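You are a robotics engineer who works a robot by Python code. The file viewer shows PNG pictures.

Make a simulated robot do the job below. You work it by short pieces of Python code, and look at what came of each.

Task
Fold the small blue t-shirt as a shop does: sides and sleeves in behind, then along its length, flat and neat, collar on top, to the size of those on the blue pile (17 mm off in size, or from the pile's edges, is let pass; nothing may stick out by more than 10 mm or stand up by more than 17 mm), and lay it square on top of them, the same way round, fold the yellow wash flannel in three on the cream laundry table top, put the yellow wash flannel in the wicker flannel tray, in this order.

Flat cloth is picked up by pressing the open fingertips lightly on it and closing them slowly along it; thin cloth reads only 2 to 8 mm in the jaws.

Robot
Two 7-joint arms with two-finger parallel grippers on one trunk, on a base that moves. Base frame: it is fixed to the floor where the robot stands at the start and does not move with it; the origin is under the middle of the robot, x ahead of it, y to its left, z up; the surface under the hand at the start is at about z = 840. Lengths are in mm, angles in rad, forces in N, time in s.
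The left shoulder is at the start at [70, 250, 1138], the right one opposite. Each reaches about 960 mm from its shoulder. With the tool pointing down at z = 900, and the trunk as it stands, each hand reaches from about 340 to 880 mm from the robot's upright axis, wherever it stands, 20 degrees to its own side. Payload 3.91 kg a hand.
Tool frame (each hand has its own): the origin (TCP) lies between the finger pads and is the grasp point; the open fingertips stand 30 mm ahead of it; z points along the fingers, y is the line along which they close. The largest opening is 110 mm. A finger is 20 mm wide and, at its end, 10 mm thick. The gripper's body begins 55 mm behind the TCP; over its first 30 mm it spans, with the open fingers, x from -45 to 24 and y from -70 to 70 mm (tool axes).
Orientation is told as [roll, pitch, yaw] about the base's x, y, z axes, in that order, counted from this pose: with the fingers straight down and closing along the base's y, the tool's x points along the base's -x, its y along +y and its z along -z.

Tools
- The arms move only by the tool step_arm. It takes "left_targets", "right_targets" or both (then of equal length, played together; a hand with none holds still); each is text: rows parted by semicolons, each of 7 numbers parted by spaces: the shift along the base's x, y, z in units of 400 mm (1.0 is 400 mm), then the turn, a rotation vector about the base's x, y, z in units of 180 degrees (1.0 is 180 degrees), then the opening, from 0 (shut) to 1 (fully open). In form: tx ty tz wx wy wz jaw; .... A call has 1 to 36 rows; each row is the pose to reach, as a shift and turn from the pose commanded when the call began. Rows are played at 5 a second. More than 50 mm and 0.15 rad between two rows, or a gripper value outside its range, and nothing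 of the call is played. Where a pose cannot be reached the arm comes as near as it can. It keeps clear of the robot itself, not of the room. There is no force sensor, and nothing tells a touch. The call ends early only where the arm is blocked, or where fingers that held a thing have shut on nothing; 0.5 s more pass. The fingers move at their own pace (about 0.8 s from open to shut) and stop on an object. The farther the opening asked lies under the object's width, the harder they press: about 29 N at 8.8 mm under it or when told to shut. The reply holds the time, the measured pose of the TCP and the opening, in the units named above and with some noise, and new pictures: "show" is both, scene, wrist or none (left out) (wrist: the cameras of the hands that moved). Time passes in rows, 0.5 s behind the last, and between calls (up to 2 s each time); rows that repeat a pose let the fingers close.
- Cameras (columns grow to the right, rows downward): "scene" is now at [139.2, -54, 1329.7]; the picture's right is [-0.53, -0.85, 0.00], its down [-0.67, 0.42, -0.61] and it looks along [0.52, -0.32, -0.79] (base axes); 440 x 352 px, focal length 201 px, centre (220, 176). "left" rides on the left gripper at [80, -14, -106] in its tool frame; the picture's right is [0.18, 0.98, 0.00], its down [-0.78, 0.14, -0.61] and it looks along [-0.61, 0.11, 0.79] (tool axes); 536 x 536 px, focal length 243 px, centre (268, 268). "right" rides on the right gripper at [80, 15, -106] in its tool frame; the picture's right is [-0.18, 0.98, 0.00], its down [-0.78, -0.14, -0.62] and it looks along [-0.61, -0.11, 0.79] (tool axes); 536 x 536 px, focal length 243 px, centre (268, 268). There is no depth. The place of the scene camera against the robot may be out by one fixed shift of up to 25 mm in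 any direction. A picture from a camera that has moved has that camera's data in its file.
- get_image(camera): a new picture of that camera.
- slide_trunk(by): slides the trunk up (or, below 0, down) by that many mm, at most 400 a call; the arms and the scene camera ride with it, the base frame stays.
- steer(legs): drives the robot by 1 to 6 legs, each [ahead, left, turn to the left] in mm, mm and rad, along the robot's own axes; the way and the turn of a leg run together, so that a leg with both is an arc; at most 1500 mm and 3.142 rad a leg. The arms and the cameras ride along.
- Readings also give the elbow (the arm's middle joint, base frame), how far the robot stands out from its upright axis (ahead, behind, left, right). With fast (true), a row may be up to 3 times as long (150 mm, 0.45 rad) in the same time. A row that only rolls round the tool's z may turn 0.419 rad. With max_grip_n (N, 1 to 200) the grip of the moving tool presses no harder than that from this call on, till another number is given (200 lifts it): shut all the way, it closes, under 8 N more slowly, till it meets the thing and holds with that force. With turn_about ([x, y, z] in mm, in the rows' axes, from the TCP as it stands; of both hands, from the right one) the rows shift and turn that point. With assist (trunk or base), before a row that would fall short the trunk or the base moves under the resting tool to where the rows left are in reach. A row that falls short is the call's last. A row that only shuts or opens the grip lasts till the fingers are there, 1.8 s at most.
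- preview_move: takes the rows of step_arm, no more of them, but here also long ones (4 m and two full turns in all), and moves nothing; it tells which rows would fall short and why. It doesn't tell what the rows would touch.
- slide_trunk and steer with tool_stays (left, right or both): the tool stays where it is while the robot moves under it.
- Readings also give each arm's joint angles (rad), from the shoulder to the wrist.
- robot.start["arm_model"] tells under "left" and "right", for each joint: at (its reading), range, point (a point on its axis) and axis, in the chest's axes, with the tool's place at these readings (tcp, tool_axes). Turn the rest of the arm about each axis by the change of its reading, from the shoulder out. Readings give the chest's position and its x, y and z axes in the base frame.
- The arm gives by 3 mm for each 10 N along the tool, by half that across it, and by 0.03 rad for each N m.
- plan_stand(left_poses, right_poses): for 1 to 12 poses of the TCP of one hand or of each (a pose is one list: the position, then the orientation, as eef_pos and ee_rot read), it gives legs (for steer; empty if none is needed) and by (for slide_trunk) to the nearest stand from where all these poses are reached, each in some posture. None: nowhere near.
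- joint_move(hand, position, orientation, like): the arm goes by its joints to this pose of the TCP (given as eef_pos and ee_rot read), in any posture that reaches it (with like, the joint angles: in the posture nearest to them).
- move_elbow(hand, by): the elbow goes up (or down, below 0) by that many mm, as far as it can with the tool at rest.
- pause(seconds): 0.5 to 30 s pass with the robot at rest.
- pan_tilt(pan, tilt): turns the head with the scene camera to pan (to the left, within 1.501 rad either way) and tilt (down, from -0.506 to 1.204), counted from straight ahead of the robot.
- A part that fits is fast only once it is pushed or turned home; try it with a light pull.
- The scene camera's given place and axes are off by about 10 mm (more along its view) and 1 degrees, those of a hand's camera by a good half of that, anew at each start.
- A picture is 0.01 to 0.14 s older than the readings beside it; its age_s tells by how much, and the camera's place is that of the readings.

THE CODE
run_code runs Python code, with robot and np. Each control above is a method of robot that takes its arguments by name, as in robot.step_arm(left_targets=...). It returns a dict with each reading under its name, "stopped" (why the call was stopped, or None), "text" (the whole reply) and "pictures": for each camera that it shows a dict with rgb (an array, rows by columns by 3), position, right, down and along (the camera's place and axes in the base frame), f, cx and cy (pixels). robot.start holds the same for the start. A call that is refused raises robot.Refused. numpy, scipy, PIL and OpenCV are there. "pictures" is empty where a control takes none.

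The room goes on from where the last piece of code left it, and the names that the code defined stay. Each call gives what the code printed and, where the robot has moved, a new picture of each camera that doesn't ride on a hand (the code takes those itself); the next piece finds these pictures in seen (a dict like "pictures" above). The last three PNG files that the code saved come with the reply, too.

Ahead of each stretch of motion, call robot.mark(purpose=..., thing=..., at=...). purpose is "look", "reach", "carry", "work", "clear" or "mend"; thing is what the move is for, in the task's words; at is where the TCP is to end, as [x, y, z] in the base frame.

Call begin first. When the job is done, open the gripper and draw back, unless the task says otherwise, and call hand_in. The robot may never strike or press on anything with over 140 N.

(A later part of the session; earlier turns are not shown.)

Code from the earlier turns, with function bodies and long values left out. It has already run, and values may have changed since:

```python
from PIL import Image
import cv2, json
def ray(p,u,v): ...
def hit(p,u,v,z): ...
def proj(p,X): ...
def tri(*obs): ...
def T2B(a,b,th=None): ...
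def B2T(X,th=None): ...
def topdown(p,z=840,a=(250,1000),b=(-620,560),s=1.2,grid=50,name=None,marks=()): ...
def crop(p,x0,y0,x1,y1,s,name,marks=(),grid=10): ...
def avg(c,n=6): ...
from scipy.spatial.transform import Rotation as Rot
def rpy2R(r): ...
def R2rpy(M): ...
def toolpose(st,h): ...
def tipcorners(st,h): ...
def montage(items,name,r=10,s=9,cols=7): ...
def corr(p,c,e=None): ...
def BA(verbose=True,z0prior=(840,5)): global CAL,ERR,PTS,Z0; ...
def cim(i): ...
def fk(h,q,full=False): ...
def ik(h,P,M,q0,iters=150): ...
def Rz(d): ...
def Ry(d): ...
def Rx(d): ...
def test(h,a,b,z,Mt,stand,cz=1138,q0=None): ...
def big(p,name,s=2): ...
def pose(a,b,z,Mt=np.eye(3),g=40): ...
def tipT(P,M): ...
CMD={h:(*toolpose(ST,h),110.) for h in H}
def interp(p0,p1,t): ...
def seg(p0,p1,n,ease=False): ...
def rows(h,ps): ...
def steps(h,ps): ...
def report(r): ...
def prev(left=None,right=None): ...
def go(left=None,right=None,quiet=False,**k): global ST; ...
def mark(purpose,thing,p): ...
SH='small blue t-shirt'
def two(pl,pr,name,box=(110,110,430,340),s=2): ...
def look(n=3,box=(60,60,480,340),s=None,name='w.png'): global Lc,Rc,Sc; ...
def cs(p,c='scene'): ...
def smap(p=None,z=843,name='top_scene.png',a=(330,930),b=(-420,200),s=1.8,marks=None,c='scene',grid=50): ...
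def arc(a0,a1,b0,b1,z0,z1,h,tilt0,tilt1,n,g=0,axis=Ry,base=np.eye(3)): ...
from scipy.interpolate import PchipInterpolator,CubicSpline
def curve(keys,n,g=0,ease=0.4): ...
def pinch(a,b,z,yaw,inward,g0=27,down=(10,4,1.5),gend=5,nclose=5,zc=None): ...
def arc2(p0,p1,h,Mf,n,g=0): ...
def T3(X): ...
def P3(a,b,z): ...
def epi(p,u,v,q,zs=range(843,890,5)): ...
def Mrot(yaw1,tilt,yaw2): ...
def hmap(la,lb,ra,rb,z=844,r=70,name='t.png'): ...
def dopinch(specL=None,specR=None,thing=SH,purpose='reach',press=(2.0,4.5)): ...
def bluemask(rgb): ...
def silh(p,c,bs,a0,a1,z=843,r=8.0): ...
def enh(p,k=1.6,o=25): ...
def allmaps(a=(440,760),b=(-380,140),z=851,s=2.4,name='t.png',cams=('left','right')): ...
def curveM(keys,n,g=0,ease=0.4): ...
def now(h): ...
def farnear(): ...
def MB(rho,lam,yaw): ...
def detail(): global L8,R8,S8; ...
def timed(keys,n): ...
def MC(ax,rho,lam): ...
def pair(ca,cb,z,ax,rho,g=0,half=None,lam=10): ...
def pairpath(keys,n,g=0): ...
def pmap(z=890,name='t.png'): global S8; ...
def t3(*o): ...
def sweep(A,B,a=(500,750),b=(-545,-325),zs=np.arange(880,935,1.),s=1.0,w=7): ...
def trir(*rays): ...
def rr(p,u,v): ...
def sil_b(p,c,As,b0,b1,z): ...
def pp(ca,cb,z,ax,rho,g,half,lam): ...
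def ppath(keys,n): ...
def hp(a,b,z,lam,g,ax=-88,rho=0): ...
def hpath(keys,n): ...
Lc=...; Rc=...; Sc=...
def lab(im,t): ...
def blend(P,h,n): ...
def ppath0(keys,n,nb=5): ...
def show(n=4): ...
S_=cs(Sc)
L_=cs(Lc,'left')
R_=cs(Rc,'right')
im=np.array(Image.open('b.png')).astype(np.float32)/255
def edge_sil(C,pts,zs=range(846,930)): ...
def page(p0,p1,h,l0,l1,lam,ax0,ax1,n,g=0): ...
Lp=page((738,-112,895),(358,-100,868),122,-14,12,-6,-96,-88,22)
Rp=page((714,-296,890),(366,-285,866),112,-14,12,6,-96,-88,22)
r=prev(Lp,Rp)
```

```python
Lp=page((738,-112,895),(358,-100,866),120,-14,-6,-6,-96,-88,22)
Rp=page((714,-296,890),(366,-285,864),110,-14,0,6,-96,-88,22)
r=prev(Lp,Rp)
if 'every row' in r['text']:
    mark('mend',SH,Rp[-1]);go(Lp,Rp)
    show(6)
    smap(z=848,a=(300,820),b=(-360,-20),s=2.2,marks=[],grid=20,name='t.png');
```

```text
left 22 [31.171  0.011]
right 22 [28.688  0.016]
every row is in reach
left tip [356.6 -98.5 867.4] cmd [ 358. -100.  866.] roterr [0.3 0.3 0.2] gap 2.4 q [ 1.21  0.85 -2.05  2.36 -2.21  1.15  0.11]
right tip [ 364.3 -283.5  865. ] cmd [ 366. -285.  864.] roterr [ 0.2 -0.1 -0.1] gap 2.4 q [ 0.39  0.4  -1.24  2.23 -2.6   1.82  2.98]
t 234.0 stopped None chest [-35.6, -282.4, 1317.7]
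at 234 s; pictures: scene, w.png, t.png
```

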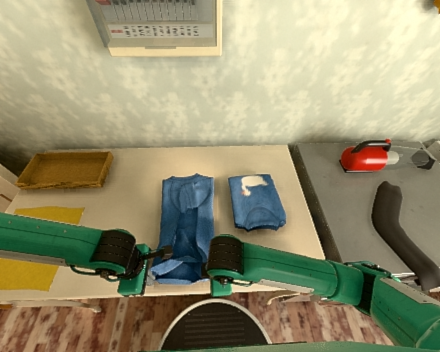

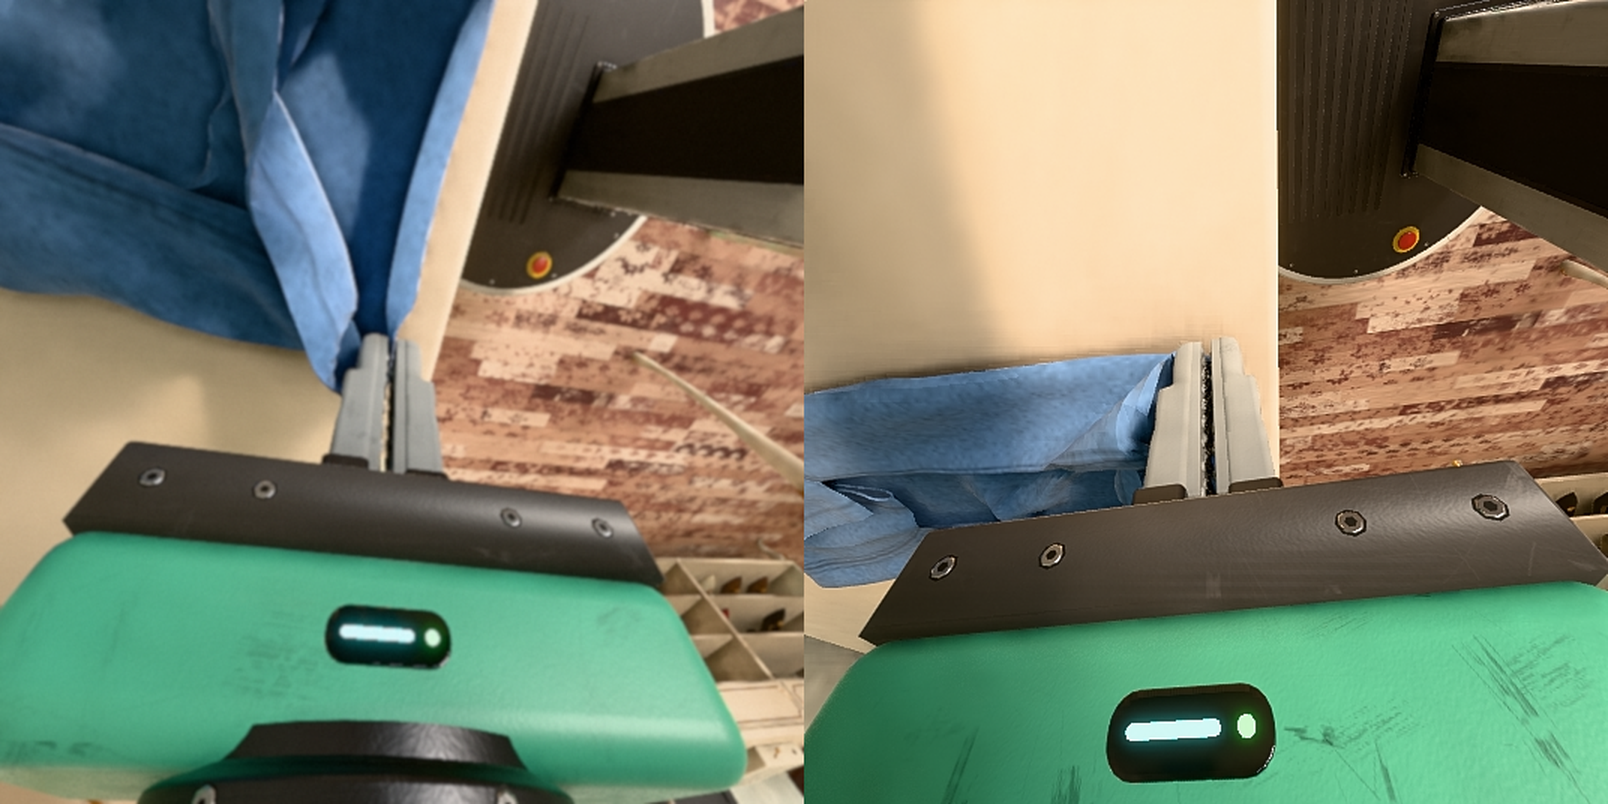

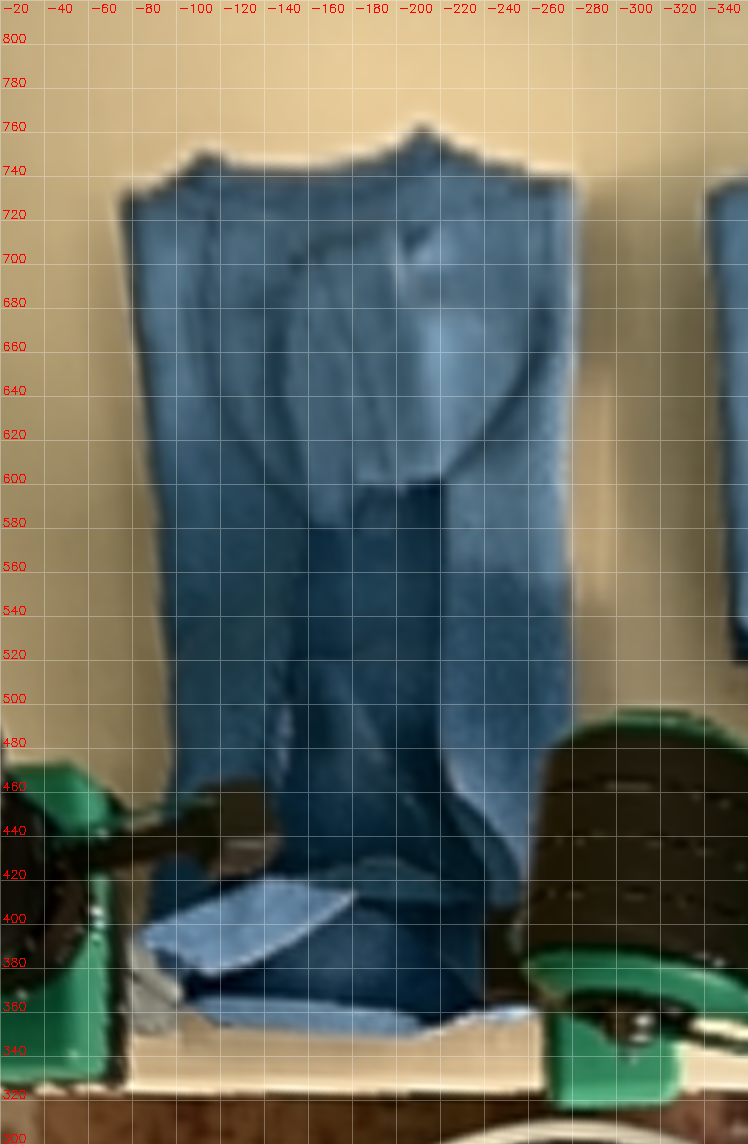

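```python
Lp=hpath([(0,358,-100,866,-6,3,-88,-6),(2,352,-100,853,-6,3,-88,-6),(4,348,-100,853,-6,20,-88,-6),(7,352,-98,885,-6,24,-88,-12),(14,450,-80,935,-4,30,-88,-12)],14)
Rp=hpath([(0,366,-285,864,6,3,-88,0),(2,360,-285,852,6,3,-88,0),(4,356,-285,852,6,20,-88,0),(7,356,-285,885,6,24,-88,-4),(14,440,-235,935,6,30,-88,-8)],14)
for P in (Lp,Rp):
    for i in range(2): P[i]=(P[i][0],P[i][1],0.)
r=prev(Lp,Rp)
if 'every row' in r['text']:
    mark('mend',SH,Rp[-1]);go(Lp,Rp)
    show(8)
    S_=cs(Sc);L_=cs(Lc,'left');R_=cs(Rc,'right')
    Image.fromarray(np.hstack([topdown(c,z=850,a=(310,640),b=(-310,-60),s=3,grid=20) for c in (L_,R_)])).save('t.png')
```

```text
left 14 [22.837  0.05 ]
right 14 [23.448  0.03 ]
every row is in reach
left tip [448.6 -78.4 935.4] cmd [450. -80. 935.] roterr [0.1 0.2 0. ] gap 29.2 q [ 1.42  0.88 -1.92  2.21 -1.71  1.24 -0.21]
right tip [ 438.7 -232.8  936.3] cmd [ 440. -235.  935.] roterr [ 0.1 -0.2  0.2] gap 28.3 q [ 0.57  0.19 -1.06  2.04 -2.3   2.    2.96]
t 238.2 stopped None chest [-34.8, -282.4, 1318.5]
at 238 s; pictures: scene, w.png, t.png
```

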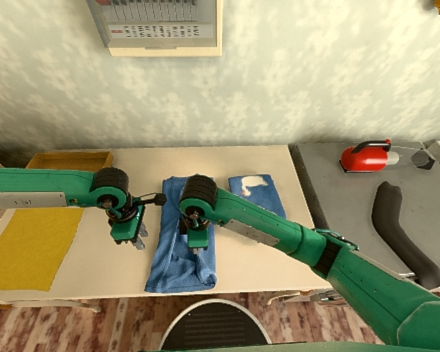

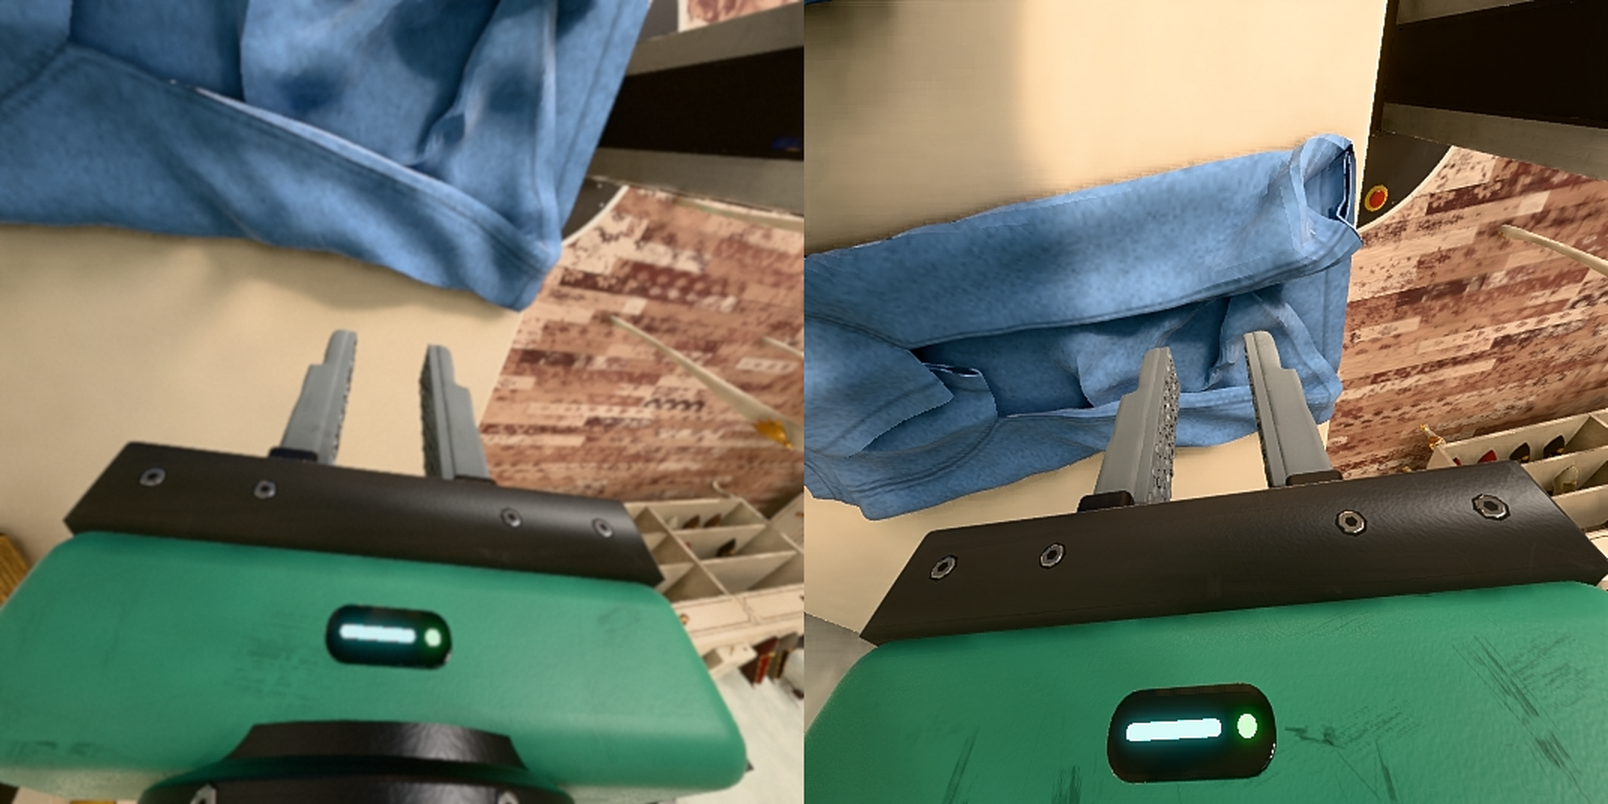

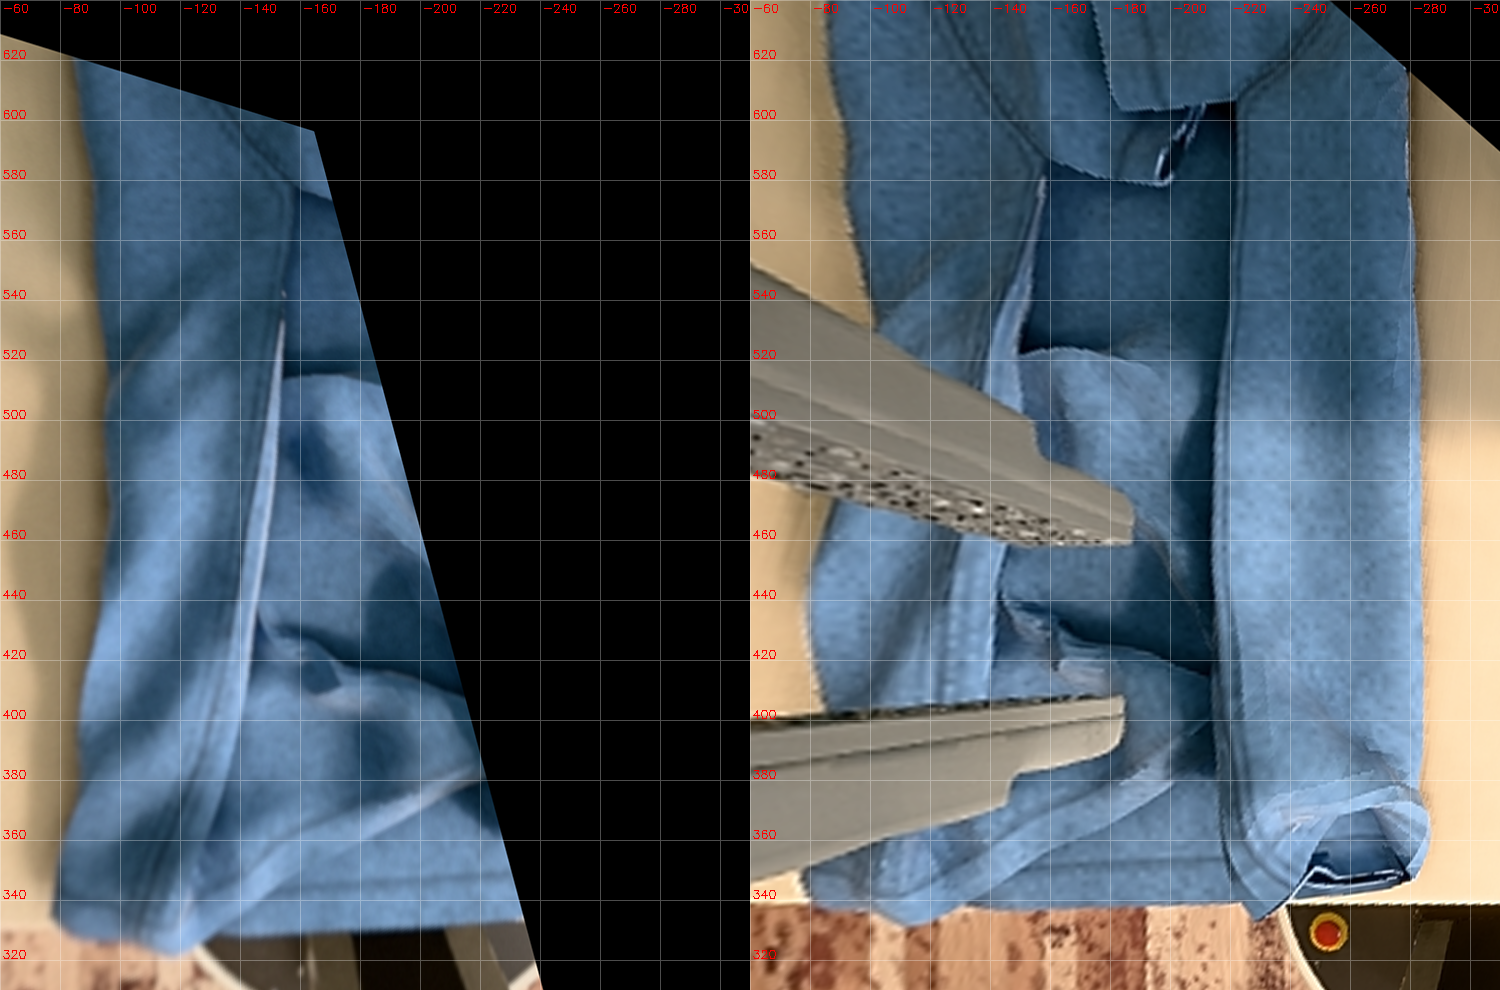

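```python
def yp(a,b,z,yaw,g,la=0,lb=0): return pose(a,b,z,Ry(la)@Rx(-lb)@Rz(yaw),g)   # la: body toward +a, lb: body toward +b
def ypath(h,keys,n,nb=4):
    "keys rows: (row,a,b,z,yaw,g,la,lb)"
    K=np.array(keys,float);f=PchipInterpolator(K[:,0],K[:,1:],axis=0)
    V=f(np.arange(0,n+1));V[:,3]=0.5*V[:,3]+0.5*np.interp(np.arange(n+1),K[:,0],K[:,4])
    return blend([yp(*v) for v in V],h,nb)
def ystate(h):
    t,M,g=now(h);e=Rot.from_matrix(M).as_euler('YXZ',degrees=True)
    return (*t.round(2),round(e[2],2),g,round(e[0],2),round(-e[1],2))
print(ystate('left'),ystate('right'))
Lp=ypath('left',[(0,*ystate('left')),(7,610,-110,945,48,44,10,6),(15,730,-160,900,6,50,8,5)],15)
Rp=ypath('right',[(0,*ystate('right')),(7,490,-215,925,48,26,2,-6),(15,548,-186,885,0,22,-2,-3)],15)
r=prev(Lp,Rp)
if 'every row' in r['text']:
    mark('mend',SH,Rp[-1]);go(Lp,Rp)
    show(8)
    S_=cs(Sc);L_=cs(Lc,'left');R_=cs(Rc,'right')
    Image.fromarray(np.hstack([topdown(L_,z=850,a=(560,800),b=(-310,-60),s=3,grid=20),topdown(R_,z=850,a=(390,630),b=(-310,-60),s=3,grid=20)])).save('t.png')
```

```text
(np.float64(450.0), np.float64(-80.0), np.float64(935.0), np.float64(91.96), 30.0, np.float64(11.86), np.float64(4.41)) (np.float64(440.0), np.float64(-235.0), np.float64(935.0), np.float64(91.99), 30.0, np.float64(8.2), np.float64(-5.72))
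left 15 [26.454  0.114]
right 15 [10.716  0.11 ]
right hand would fall short: row 2, 3, 4, 5, 6, 7, 8, 9, 10, 11, 12, 13, 14, 15 (row 2: joint 6, 7 at its end (1 is at the shoulder); short by 6.0 mm and 0.122 rad; the last pose is in reach with the trunk moved by -50.0 mm; with assist the robot looks for a place from which the rows are in reach)
at 238 s; pictures: scene
```

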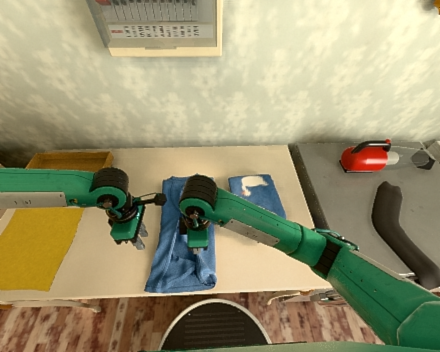

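```python
Lp=ypath('left',[(0,*ystate('left')),(7,610,-110,945,48,44,10,6),(15,730,-160,900,6,50,8,5)],15)
Rp=ypath('right',[(0,*ystate('right')),(7,490,-215,925,98,14,2,-8),(15,545,-186,885,102,0,-2,-6)],15)
r=prev(Lp,Rp)
if 'every row' in r['text']:
    mark('mend',SH,Rp[-1]);go(Lp,Rp)
    show(8)
    S_=cs(Sc);L_=cs(Lc,'left');R_=cs(Rc,'right')
    Image.fromarray(np.hstack([topdown(L_,z=850,a=(560,800),b=(-310,-60),s=3,grid=20),topdown(R_,z=850,a=(420,660),b=(-310,-60),s=3,grid=20)])).save('t.png')
```

```text
left 15 [26.454  0.114]
right 15 [10.336  0.028]
every row is in reach
left tip [ 729.3 -159.   899.9] cmd [ 730. -160.  900.] roterr [0.1 0.1 0.3] gap 48.3 q [ 1.38  0.38 -1.78  1.24 -1.48  1.27 -2.2 ]
right tip [ 543.6 -184.6  885.7] cmd [ 545. -186.  885.] roterr [0.3 0.1 0.1] gap 0.0 q [ 0.7   0.13 -1.15  1.73 -2.44  1.74  2.64]
t 242.1 stopped None chest [-33.8, -283.3, 1317.4]
at 242 s; pictures: scene, w.png, t.png
```

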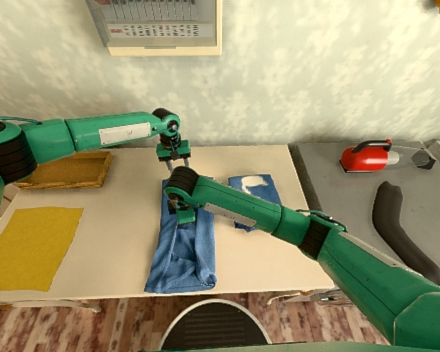

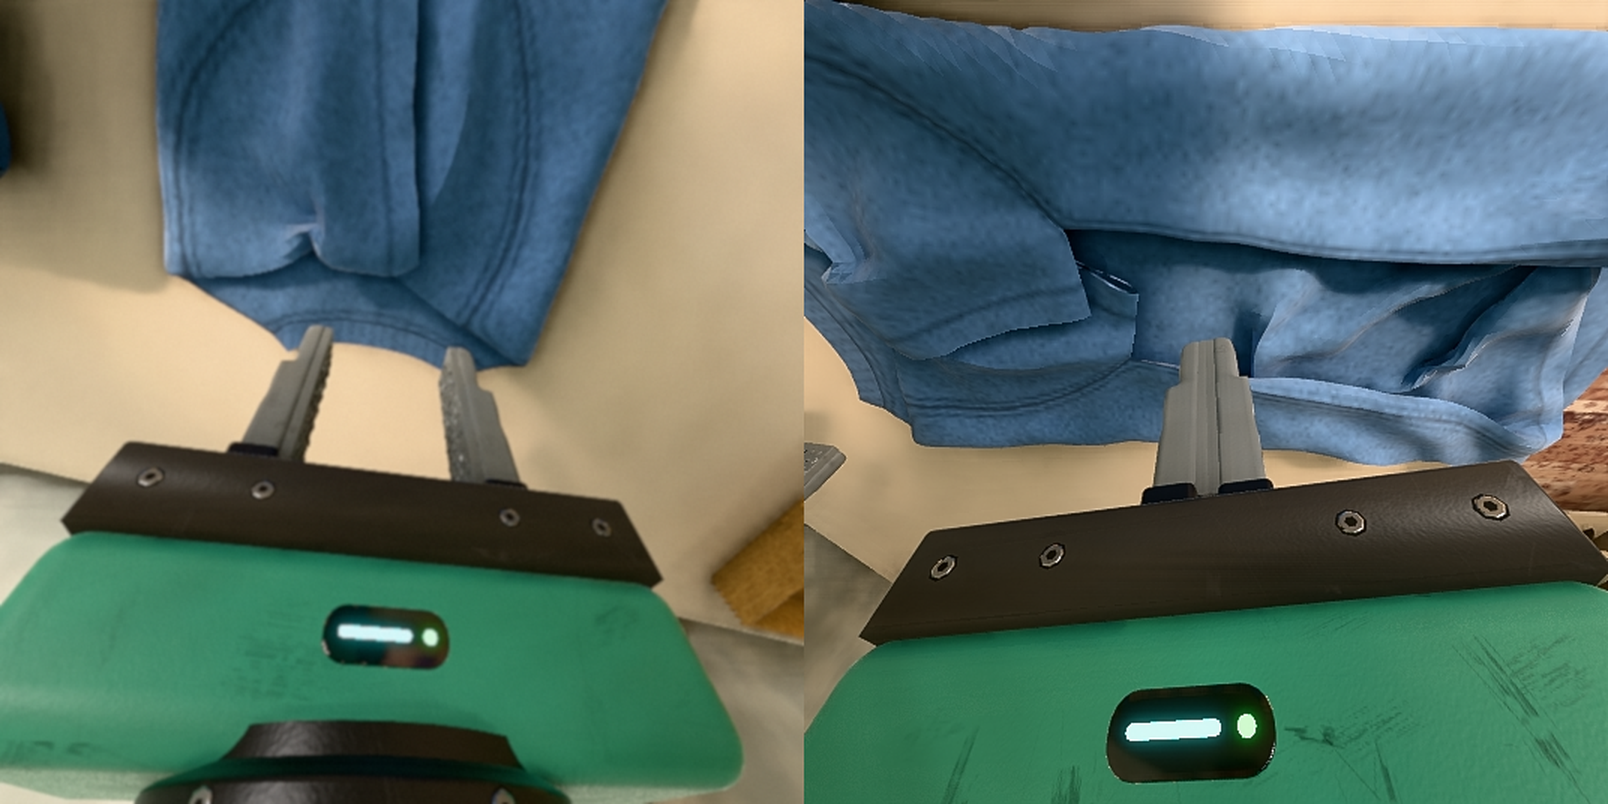

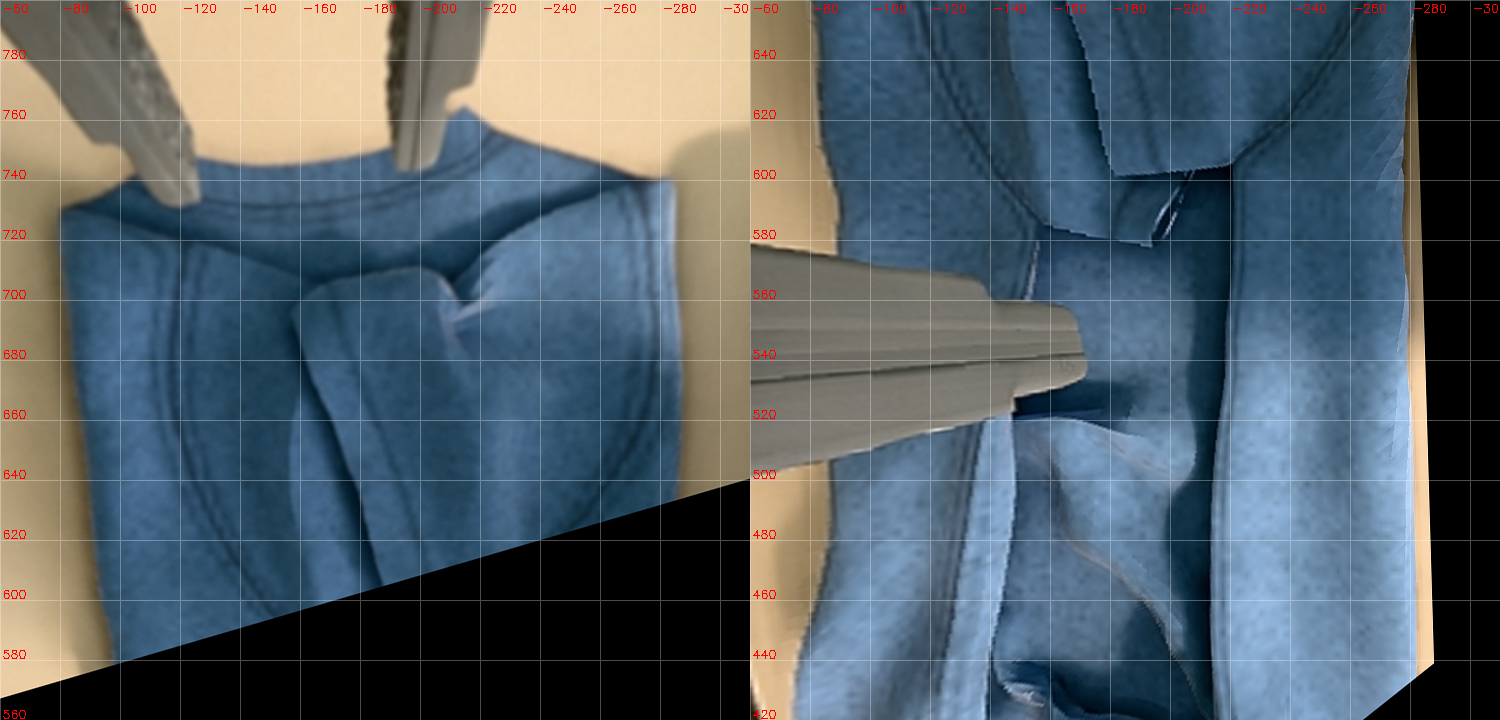

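```python
Lp=ypath('left',[(0,*ystate('left')),(5,733,-163,862,6,48,5,1),(8,733,-163,846,6,48,4,0),(10,733,-163,842.5,6,48,4,0)],10)
Rp=ypath('right',[(0,*ystate('right')),(5,410,-184,882,102,0,0,-4),(8,394,-183,853,102,0,0,-3),(10,394,-183,844.5,102,0,0,-3)],10)
r=prev(Lp,Rp)
if 'every row' in r['text']:
    mark('mend',SH,Rp[-1]);go(Lp,Rp)
    show(6)
```

```text
left 10 [8.785 0.022]
right 10 [38.318  0.013]
every row is in reach
left tip [ 732.1 -162.6  846. ] cmd [ 733.  -163.   842.5] roterr [-0.1  0.   0.4] gap 48.1 q [ 1.33  0.31 -1.85  1.18 -1.61  1.2  -2.15]
right tip [ 392.7 -181.4  846. ] cmd [ 394.  -183.   844.5] roterr [ 0.3 -0.2 -0.2] gap 0.0 q [ 0.51  0.13 -1.34  1.93 -2.59  1.82  2.87]
t 245.2 stopped None chest [-35.7, -282.8, 1317.4]
at 245 s; pictures: scene, w.png
```

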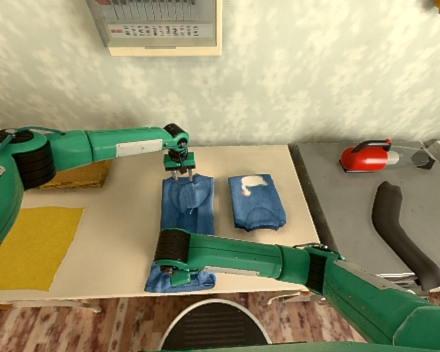

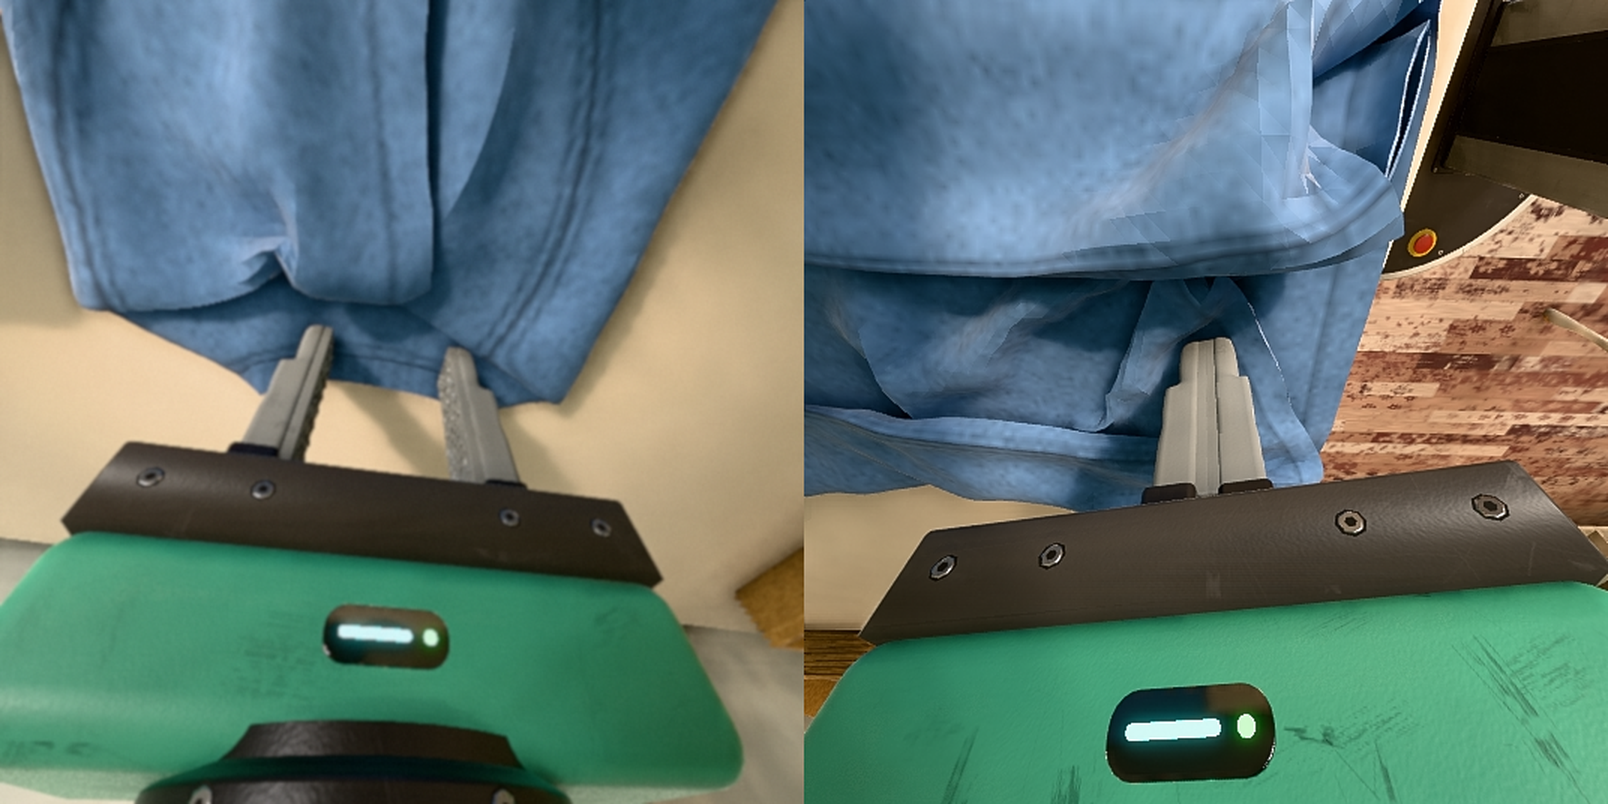

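```python
Rp=ypath('right',[(0,*ystate('right')),(1,392,-183,843.6,102,0,0,-3),(8,346,-186,843.6,102,0,0,-3)],8,nb=1)
r=prev(None,Rp)
if 'every row' in r['text']:
    mark('mend',SH,Rp[-1]);go(None,Rp)
    show(6)
```

```text
right 8 [10.012  0.   ]
every row is in reach
left tip [ 732.1 -162.6  846. ] cmd [ 733.  -163.   842.5] roterr [-0.1  0.   0.4] gap 48.1 q [ 1.33  0.31 -1.85  1.18 -1.61  1.2  -2.15]
right tip [ 344.8 -184.5  845.3] cmd [ 346.  -186.   843.6] roterr [ 0.2 -0.3 -0.2] gap 0.0 q [ 0.45  0.13 -1.4   2.   -2.66  1.85  2.94]
t 247.2 stopped None chest [-35.7, -282.8, 1317.4]
at 248 s; pictures: scene, w.png
```

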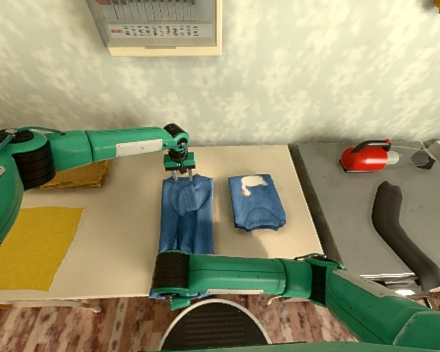

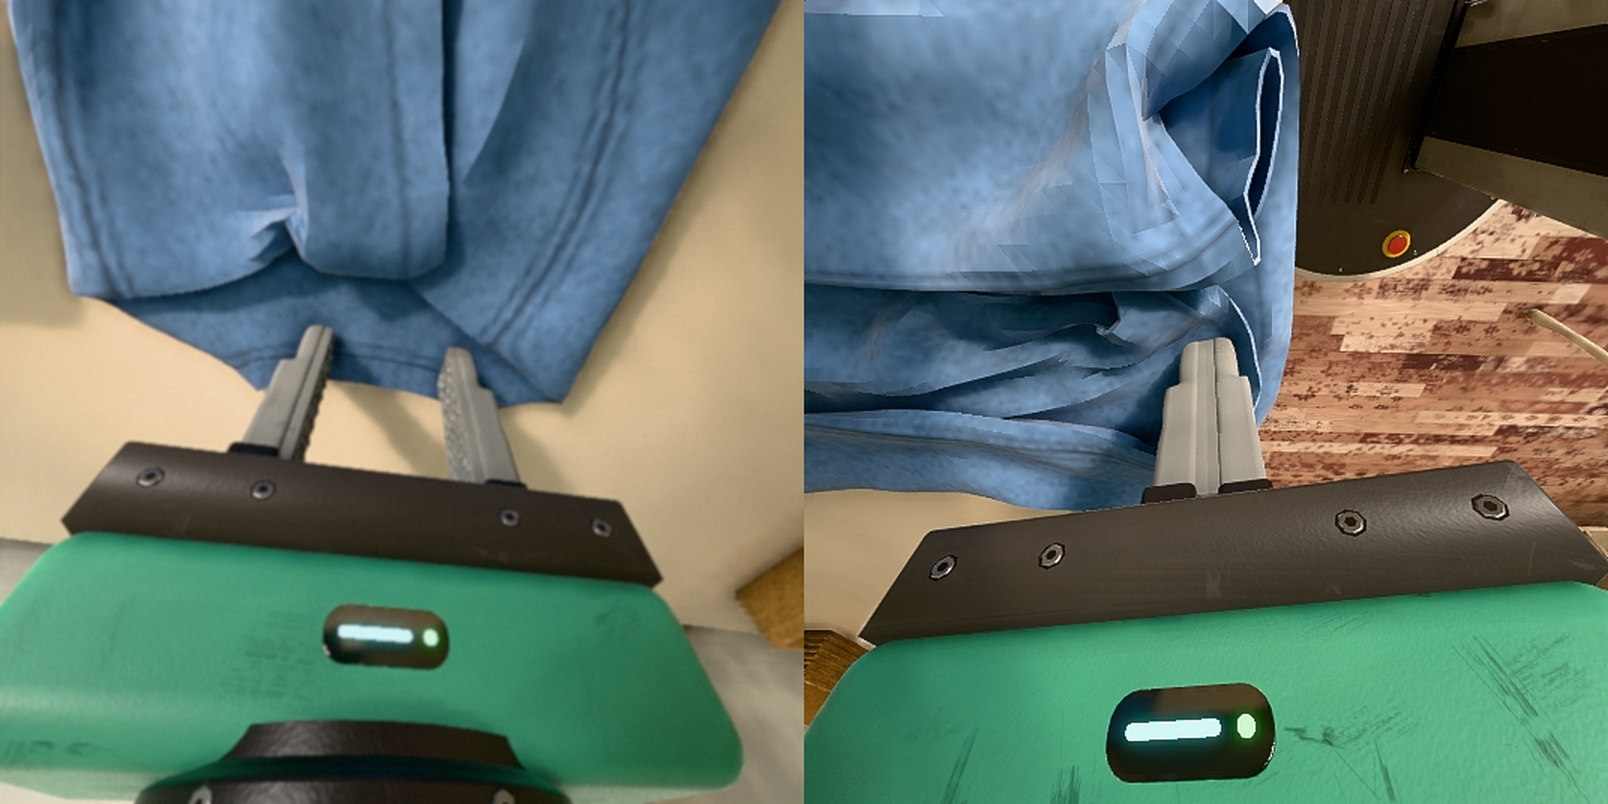

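```python
Rp=ypath('right',[(0,*ystate('right')),(2,346,-186,868,102,6,0,-3),(5,360,-200,910,102,22,0,-4),(11,400,-275,945,100,30,0,-8)],11,nb=1)
Lp=ypath('left',[(0,*ystate('left')),(2,733,-163,842.5,6,48,4,0),(11,783,-172,842.5,3,48,2,0)],11,nb=1)
r=prev(Lp,Rp)
if 'every row' in r['text']:
    mark('mend',SH,Lp[-1]);go(Lp,Rp)
    show(8)
    Sc=avg('scene',12)
    S_=cs(Sc);L_=cs(Lc,'left');R_=cs(Rc,'right')
    Image.fromarray(np.hstack([topdown(c,z=850,a=(310,830),b=(-320,-50),s=2.3,grid=20) for c in (S_,R_)])).save('t.png')
```

```text
left 11 [9.652 0.01 ]
right 11 [19.131  0.017]
every row is in reach
left tip [ 782.  -172.5  846.1] cmd [ 783.  -172.   842.5] roterr [0.1 0.1 0.3] gap 48.1 q [ 1.31  0.21 -1.83  0.95 -1.58  1.2  -2.33]
right tip [ 398.9 -274.1  946.4] cmd [ 400. -275.  945.] roterr [ 0.2 -0.2  0.1] gap 29.1 q [ 0.51  0.32 -1.12  2.29 -2.42  1.97  2.88]
t 250.3 stopped None chest [-35.8, -283.7, 1318.0]
at 250 s; pictures: scene, w.png, t.png
```

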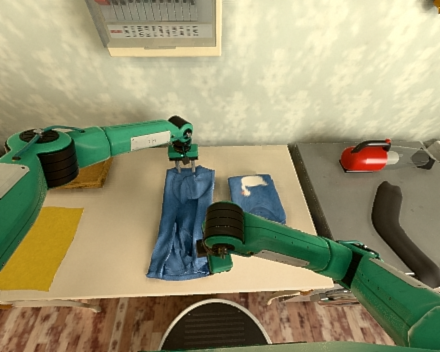

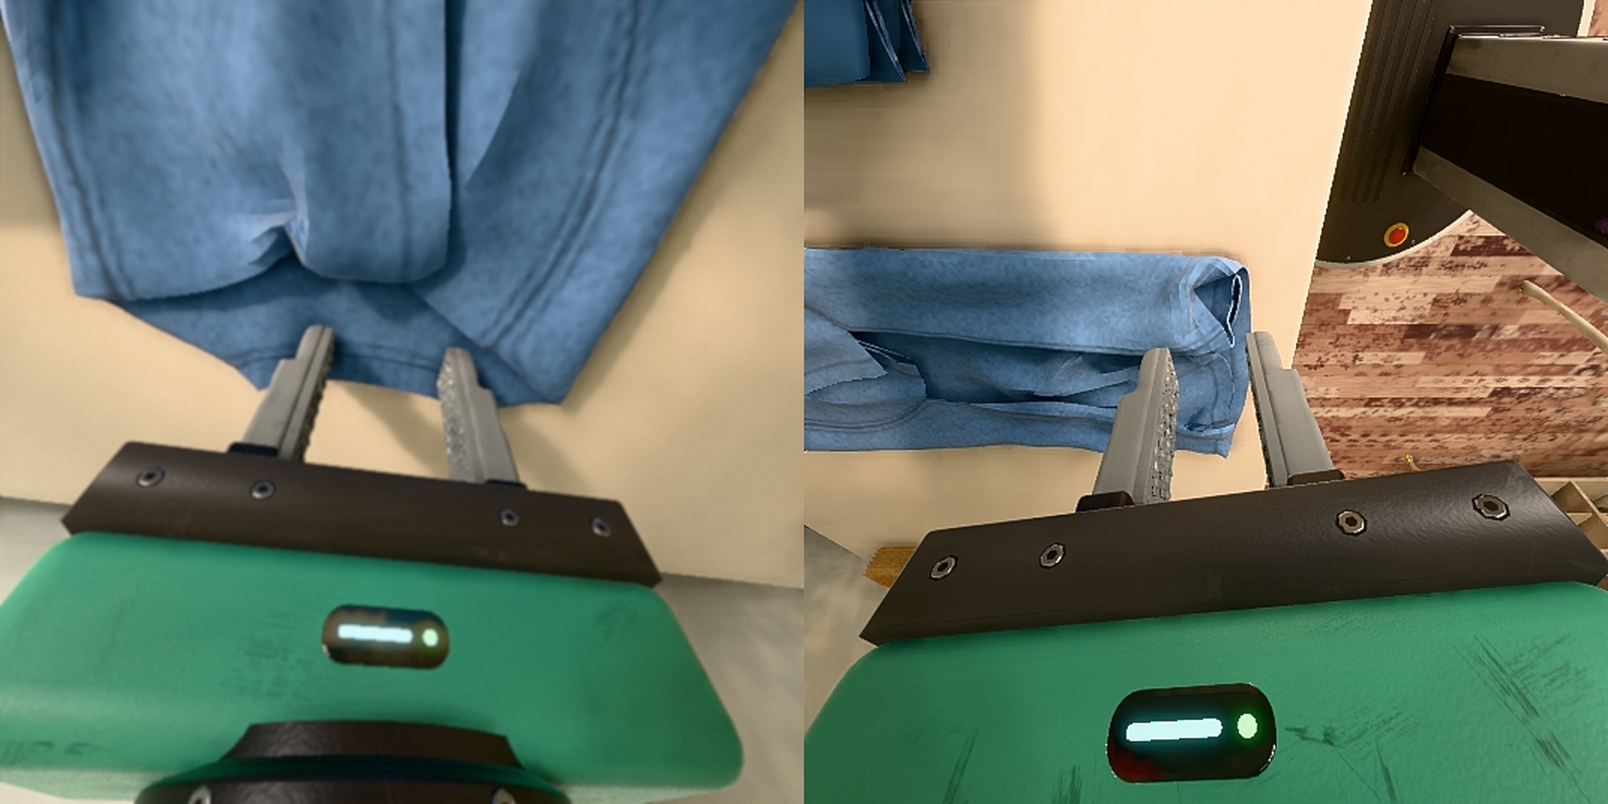

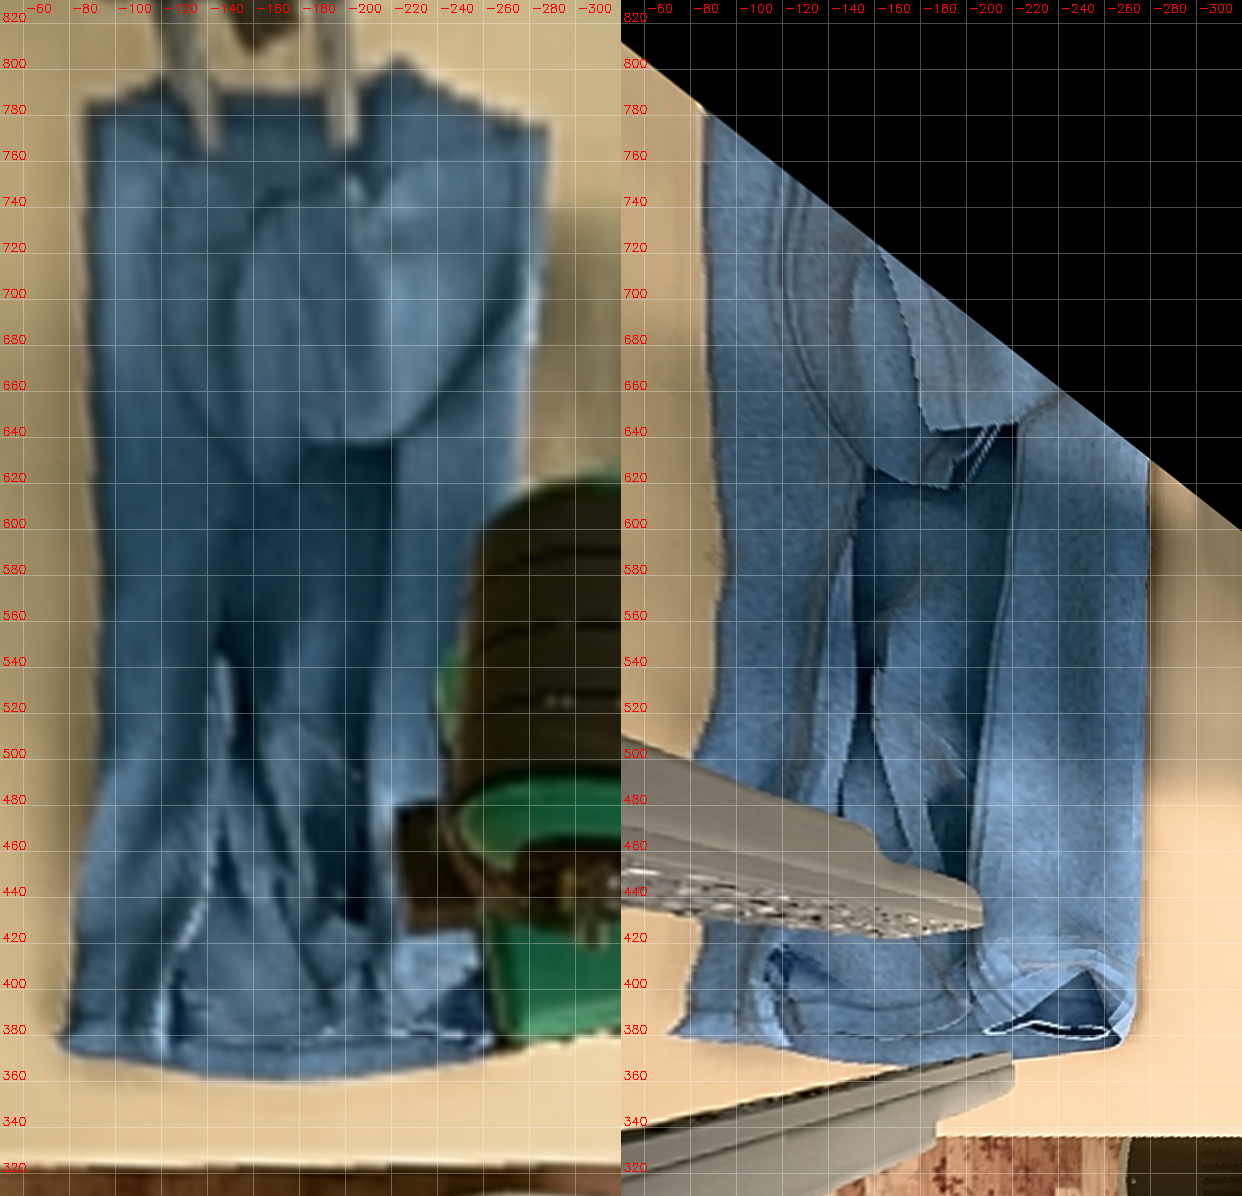

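```python
V7=(Lc,Rc,Sc)
Lp=ypath('left',[(0,*ystate('left')),(2,783,-172,865,3,46,2,0),(5,760,-172,893,6,40,0,0),(9,712,-172,893,14,32,-2,0)],9,nb=1)
Rp=ypath('right',[(0,*ystate('right')),(5,392,-175,915,100,30,0,-6),(9,384,-118,893,100,30,0,-4)],9,nb=1)
r=prev(Lp,Rp)
if 'every row' in r['text']:
    mark('mend',SH,Lp[-1]);go(Lp,Rp)
    show(8)
    S_=cs(Sc);L_=cs(Lc,'left');R_=cs(Rc,'right');V8=(Lc,Rc,Sc)
    Image.fromarray(np.hstack([topdown(L_,z=855,a=(580,820),b=(-310,-70),s=3.2,grid=20),topdown(cs(V7[0],'left'),z=855,a=(580,820),b=(-310,-70),s=3.2,grid=20)])).save('t.png')
    Image.fromarray(np.hstack([topdown(R_,z=850,a=(340,580),b=(-300,-60),s=3.2,grid=20),topdown(cs(V7[1],'right'),z=850,a=(340,580),b=(-300,-60),s=3.2,grid=20)])).save('a.png')
```

```text
left 9 [14.664  0.04 ]
right 9 [23.654  0.009]
every row is in reach
left tip [ 711.  -170.6  893.7] cmd [ 712. -172.  893.] roterr [ 0.  -0.1  0.3] gap 32.2 q [ 1.42  0.39 -1.88  1.44 -1.71  1.18 -1.81]
right tip [ 382.  -116.4  893.8] cmd [ 384. -118.  893.] roterr [0.1 0.1 0.1] gap 29.1 q [ 0.53 -0.05 -1.32  1.87 -2.59  1.93  2.94]
t 253.2 stopped None chest [-34.4, -282.8, 1317.3]
at 253 s; pictures: scene, w.png, t.png, a.png
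```

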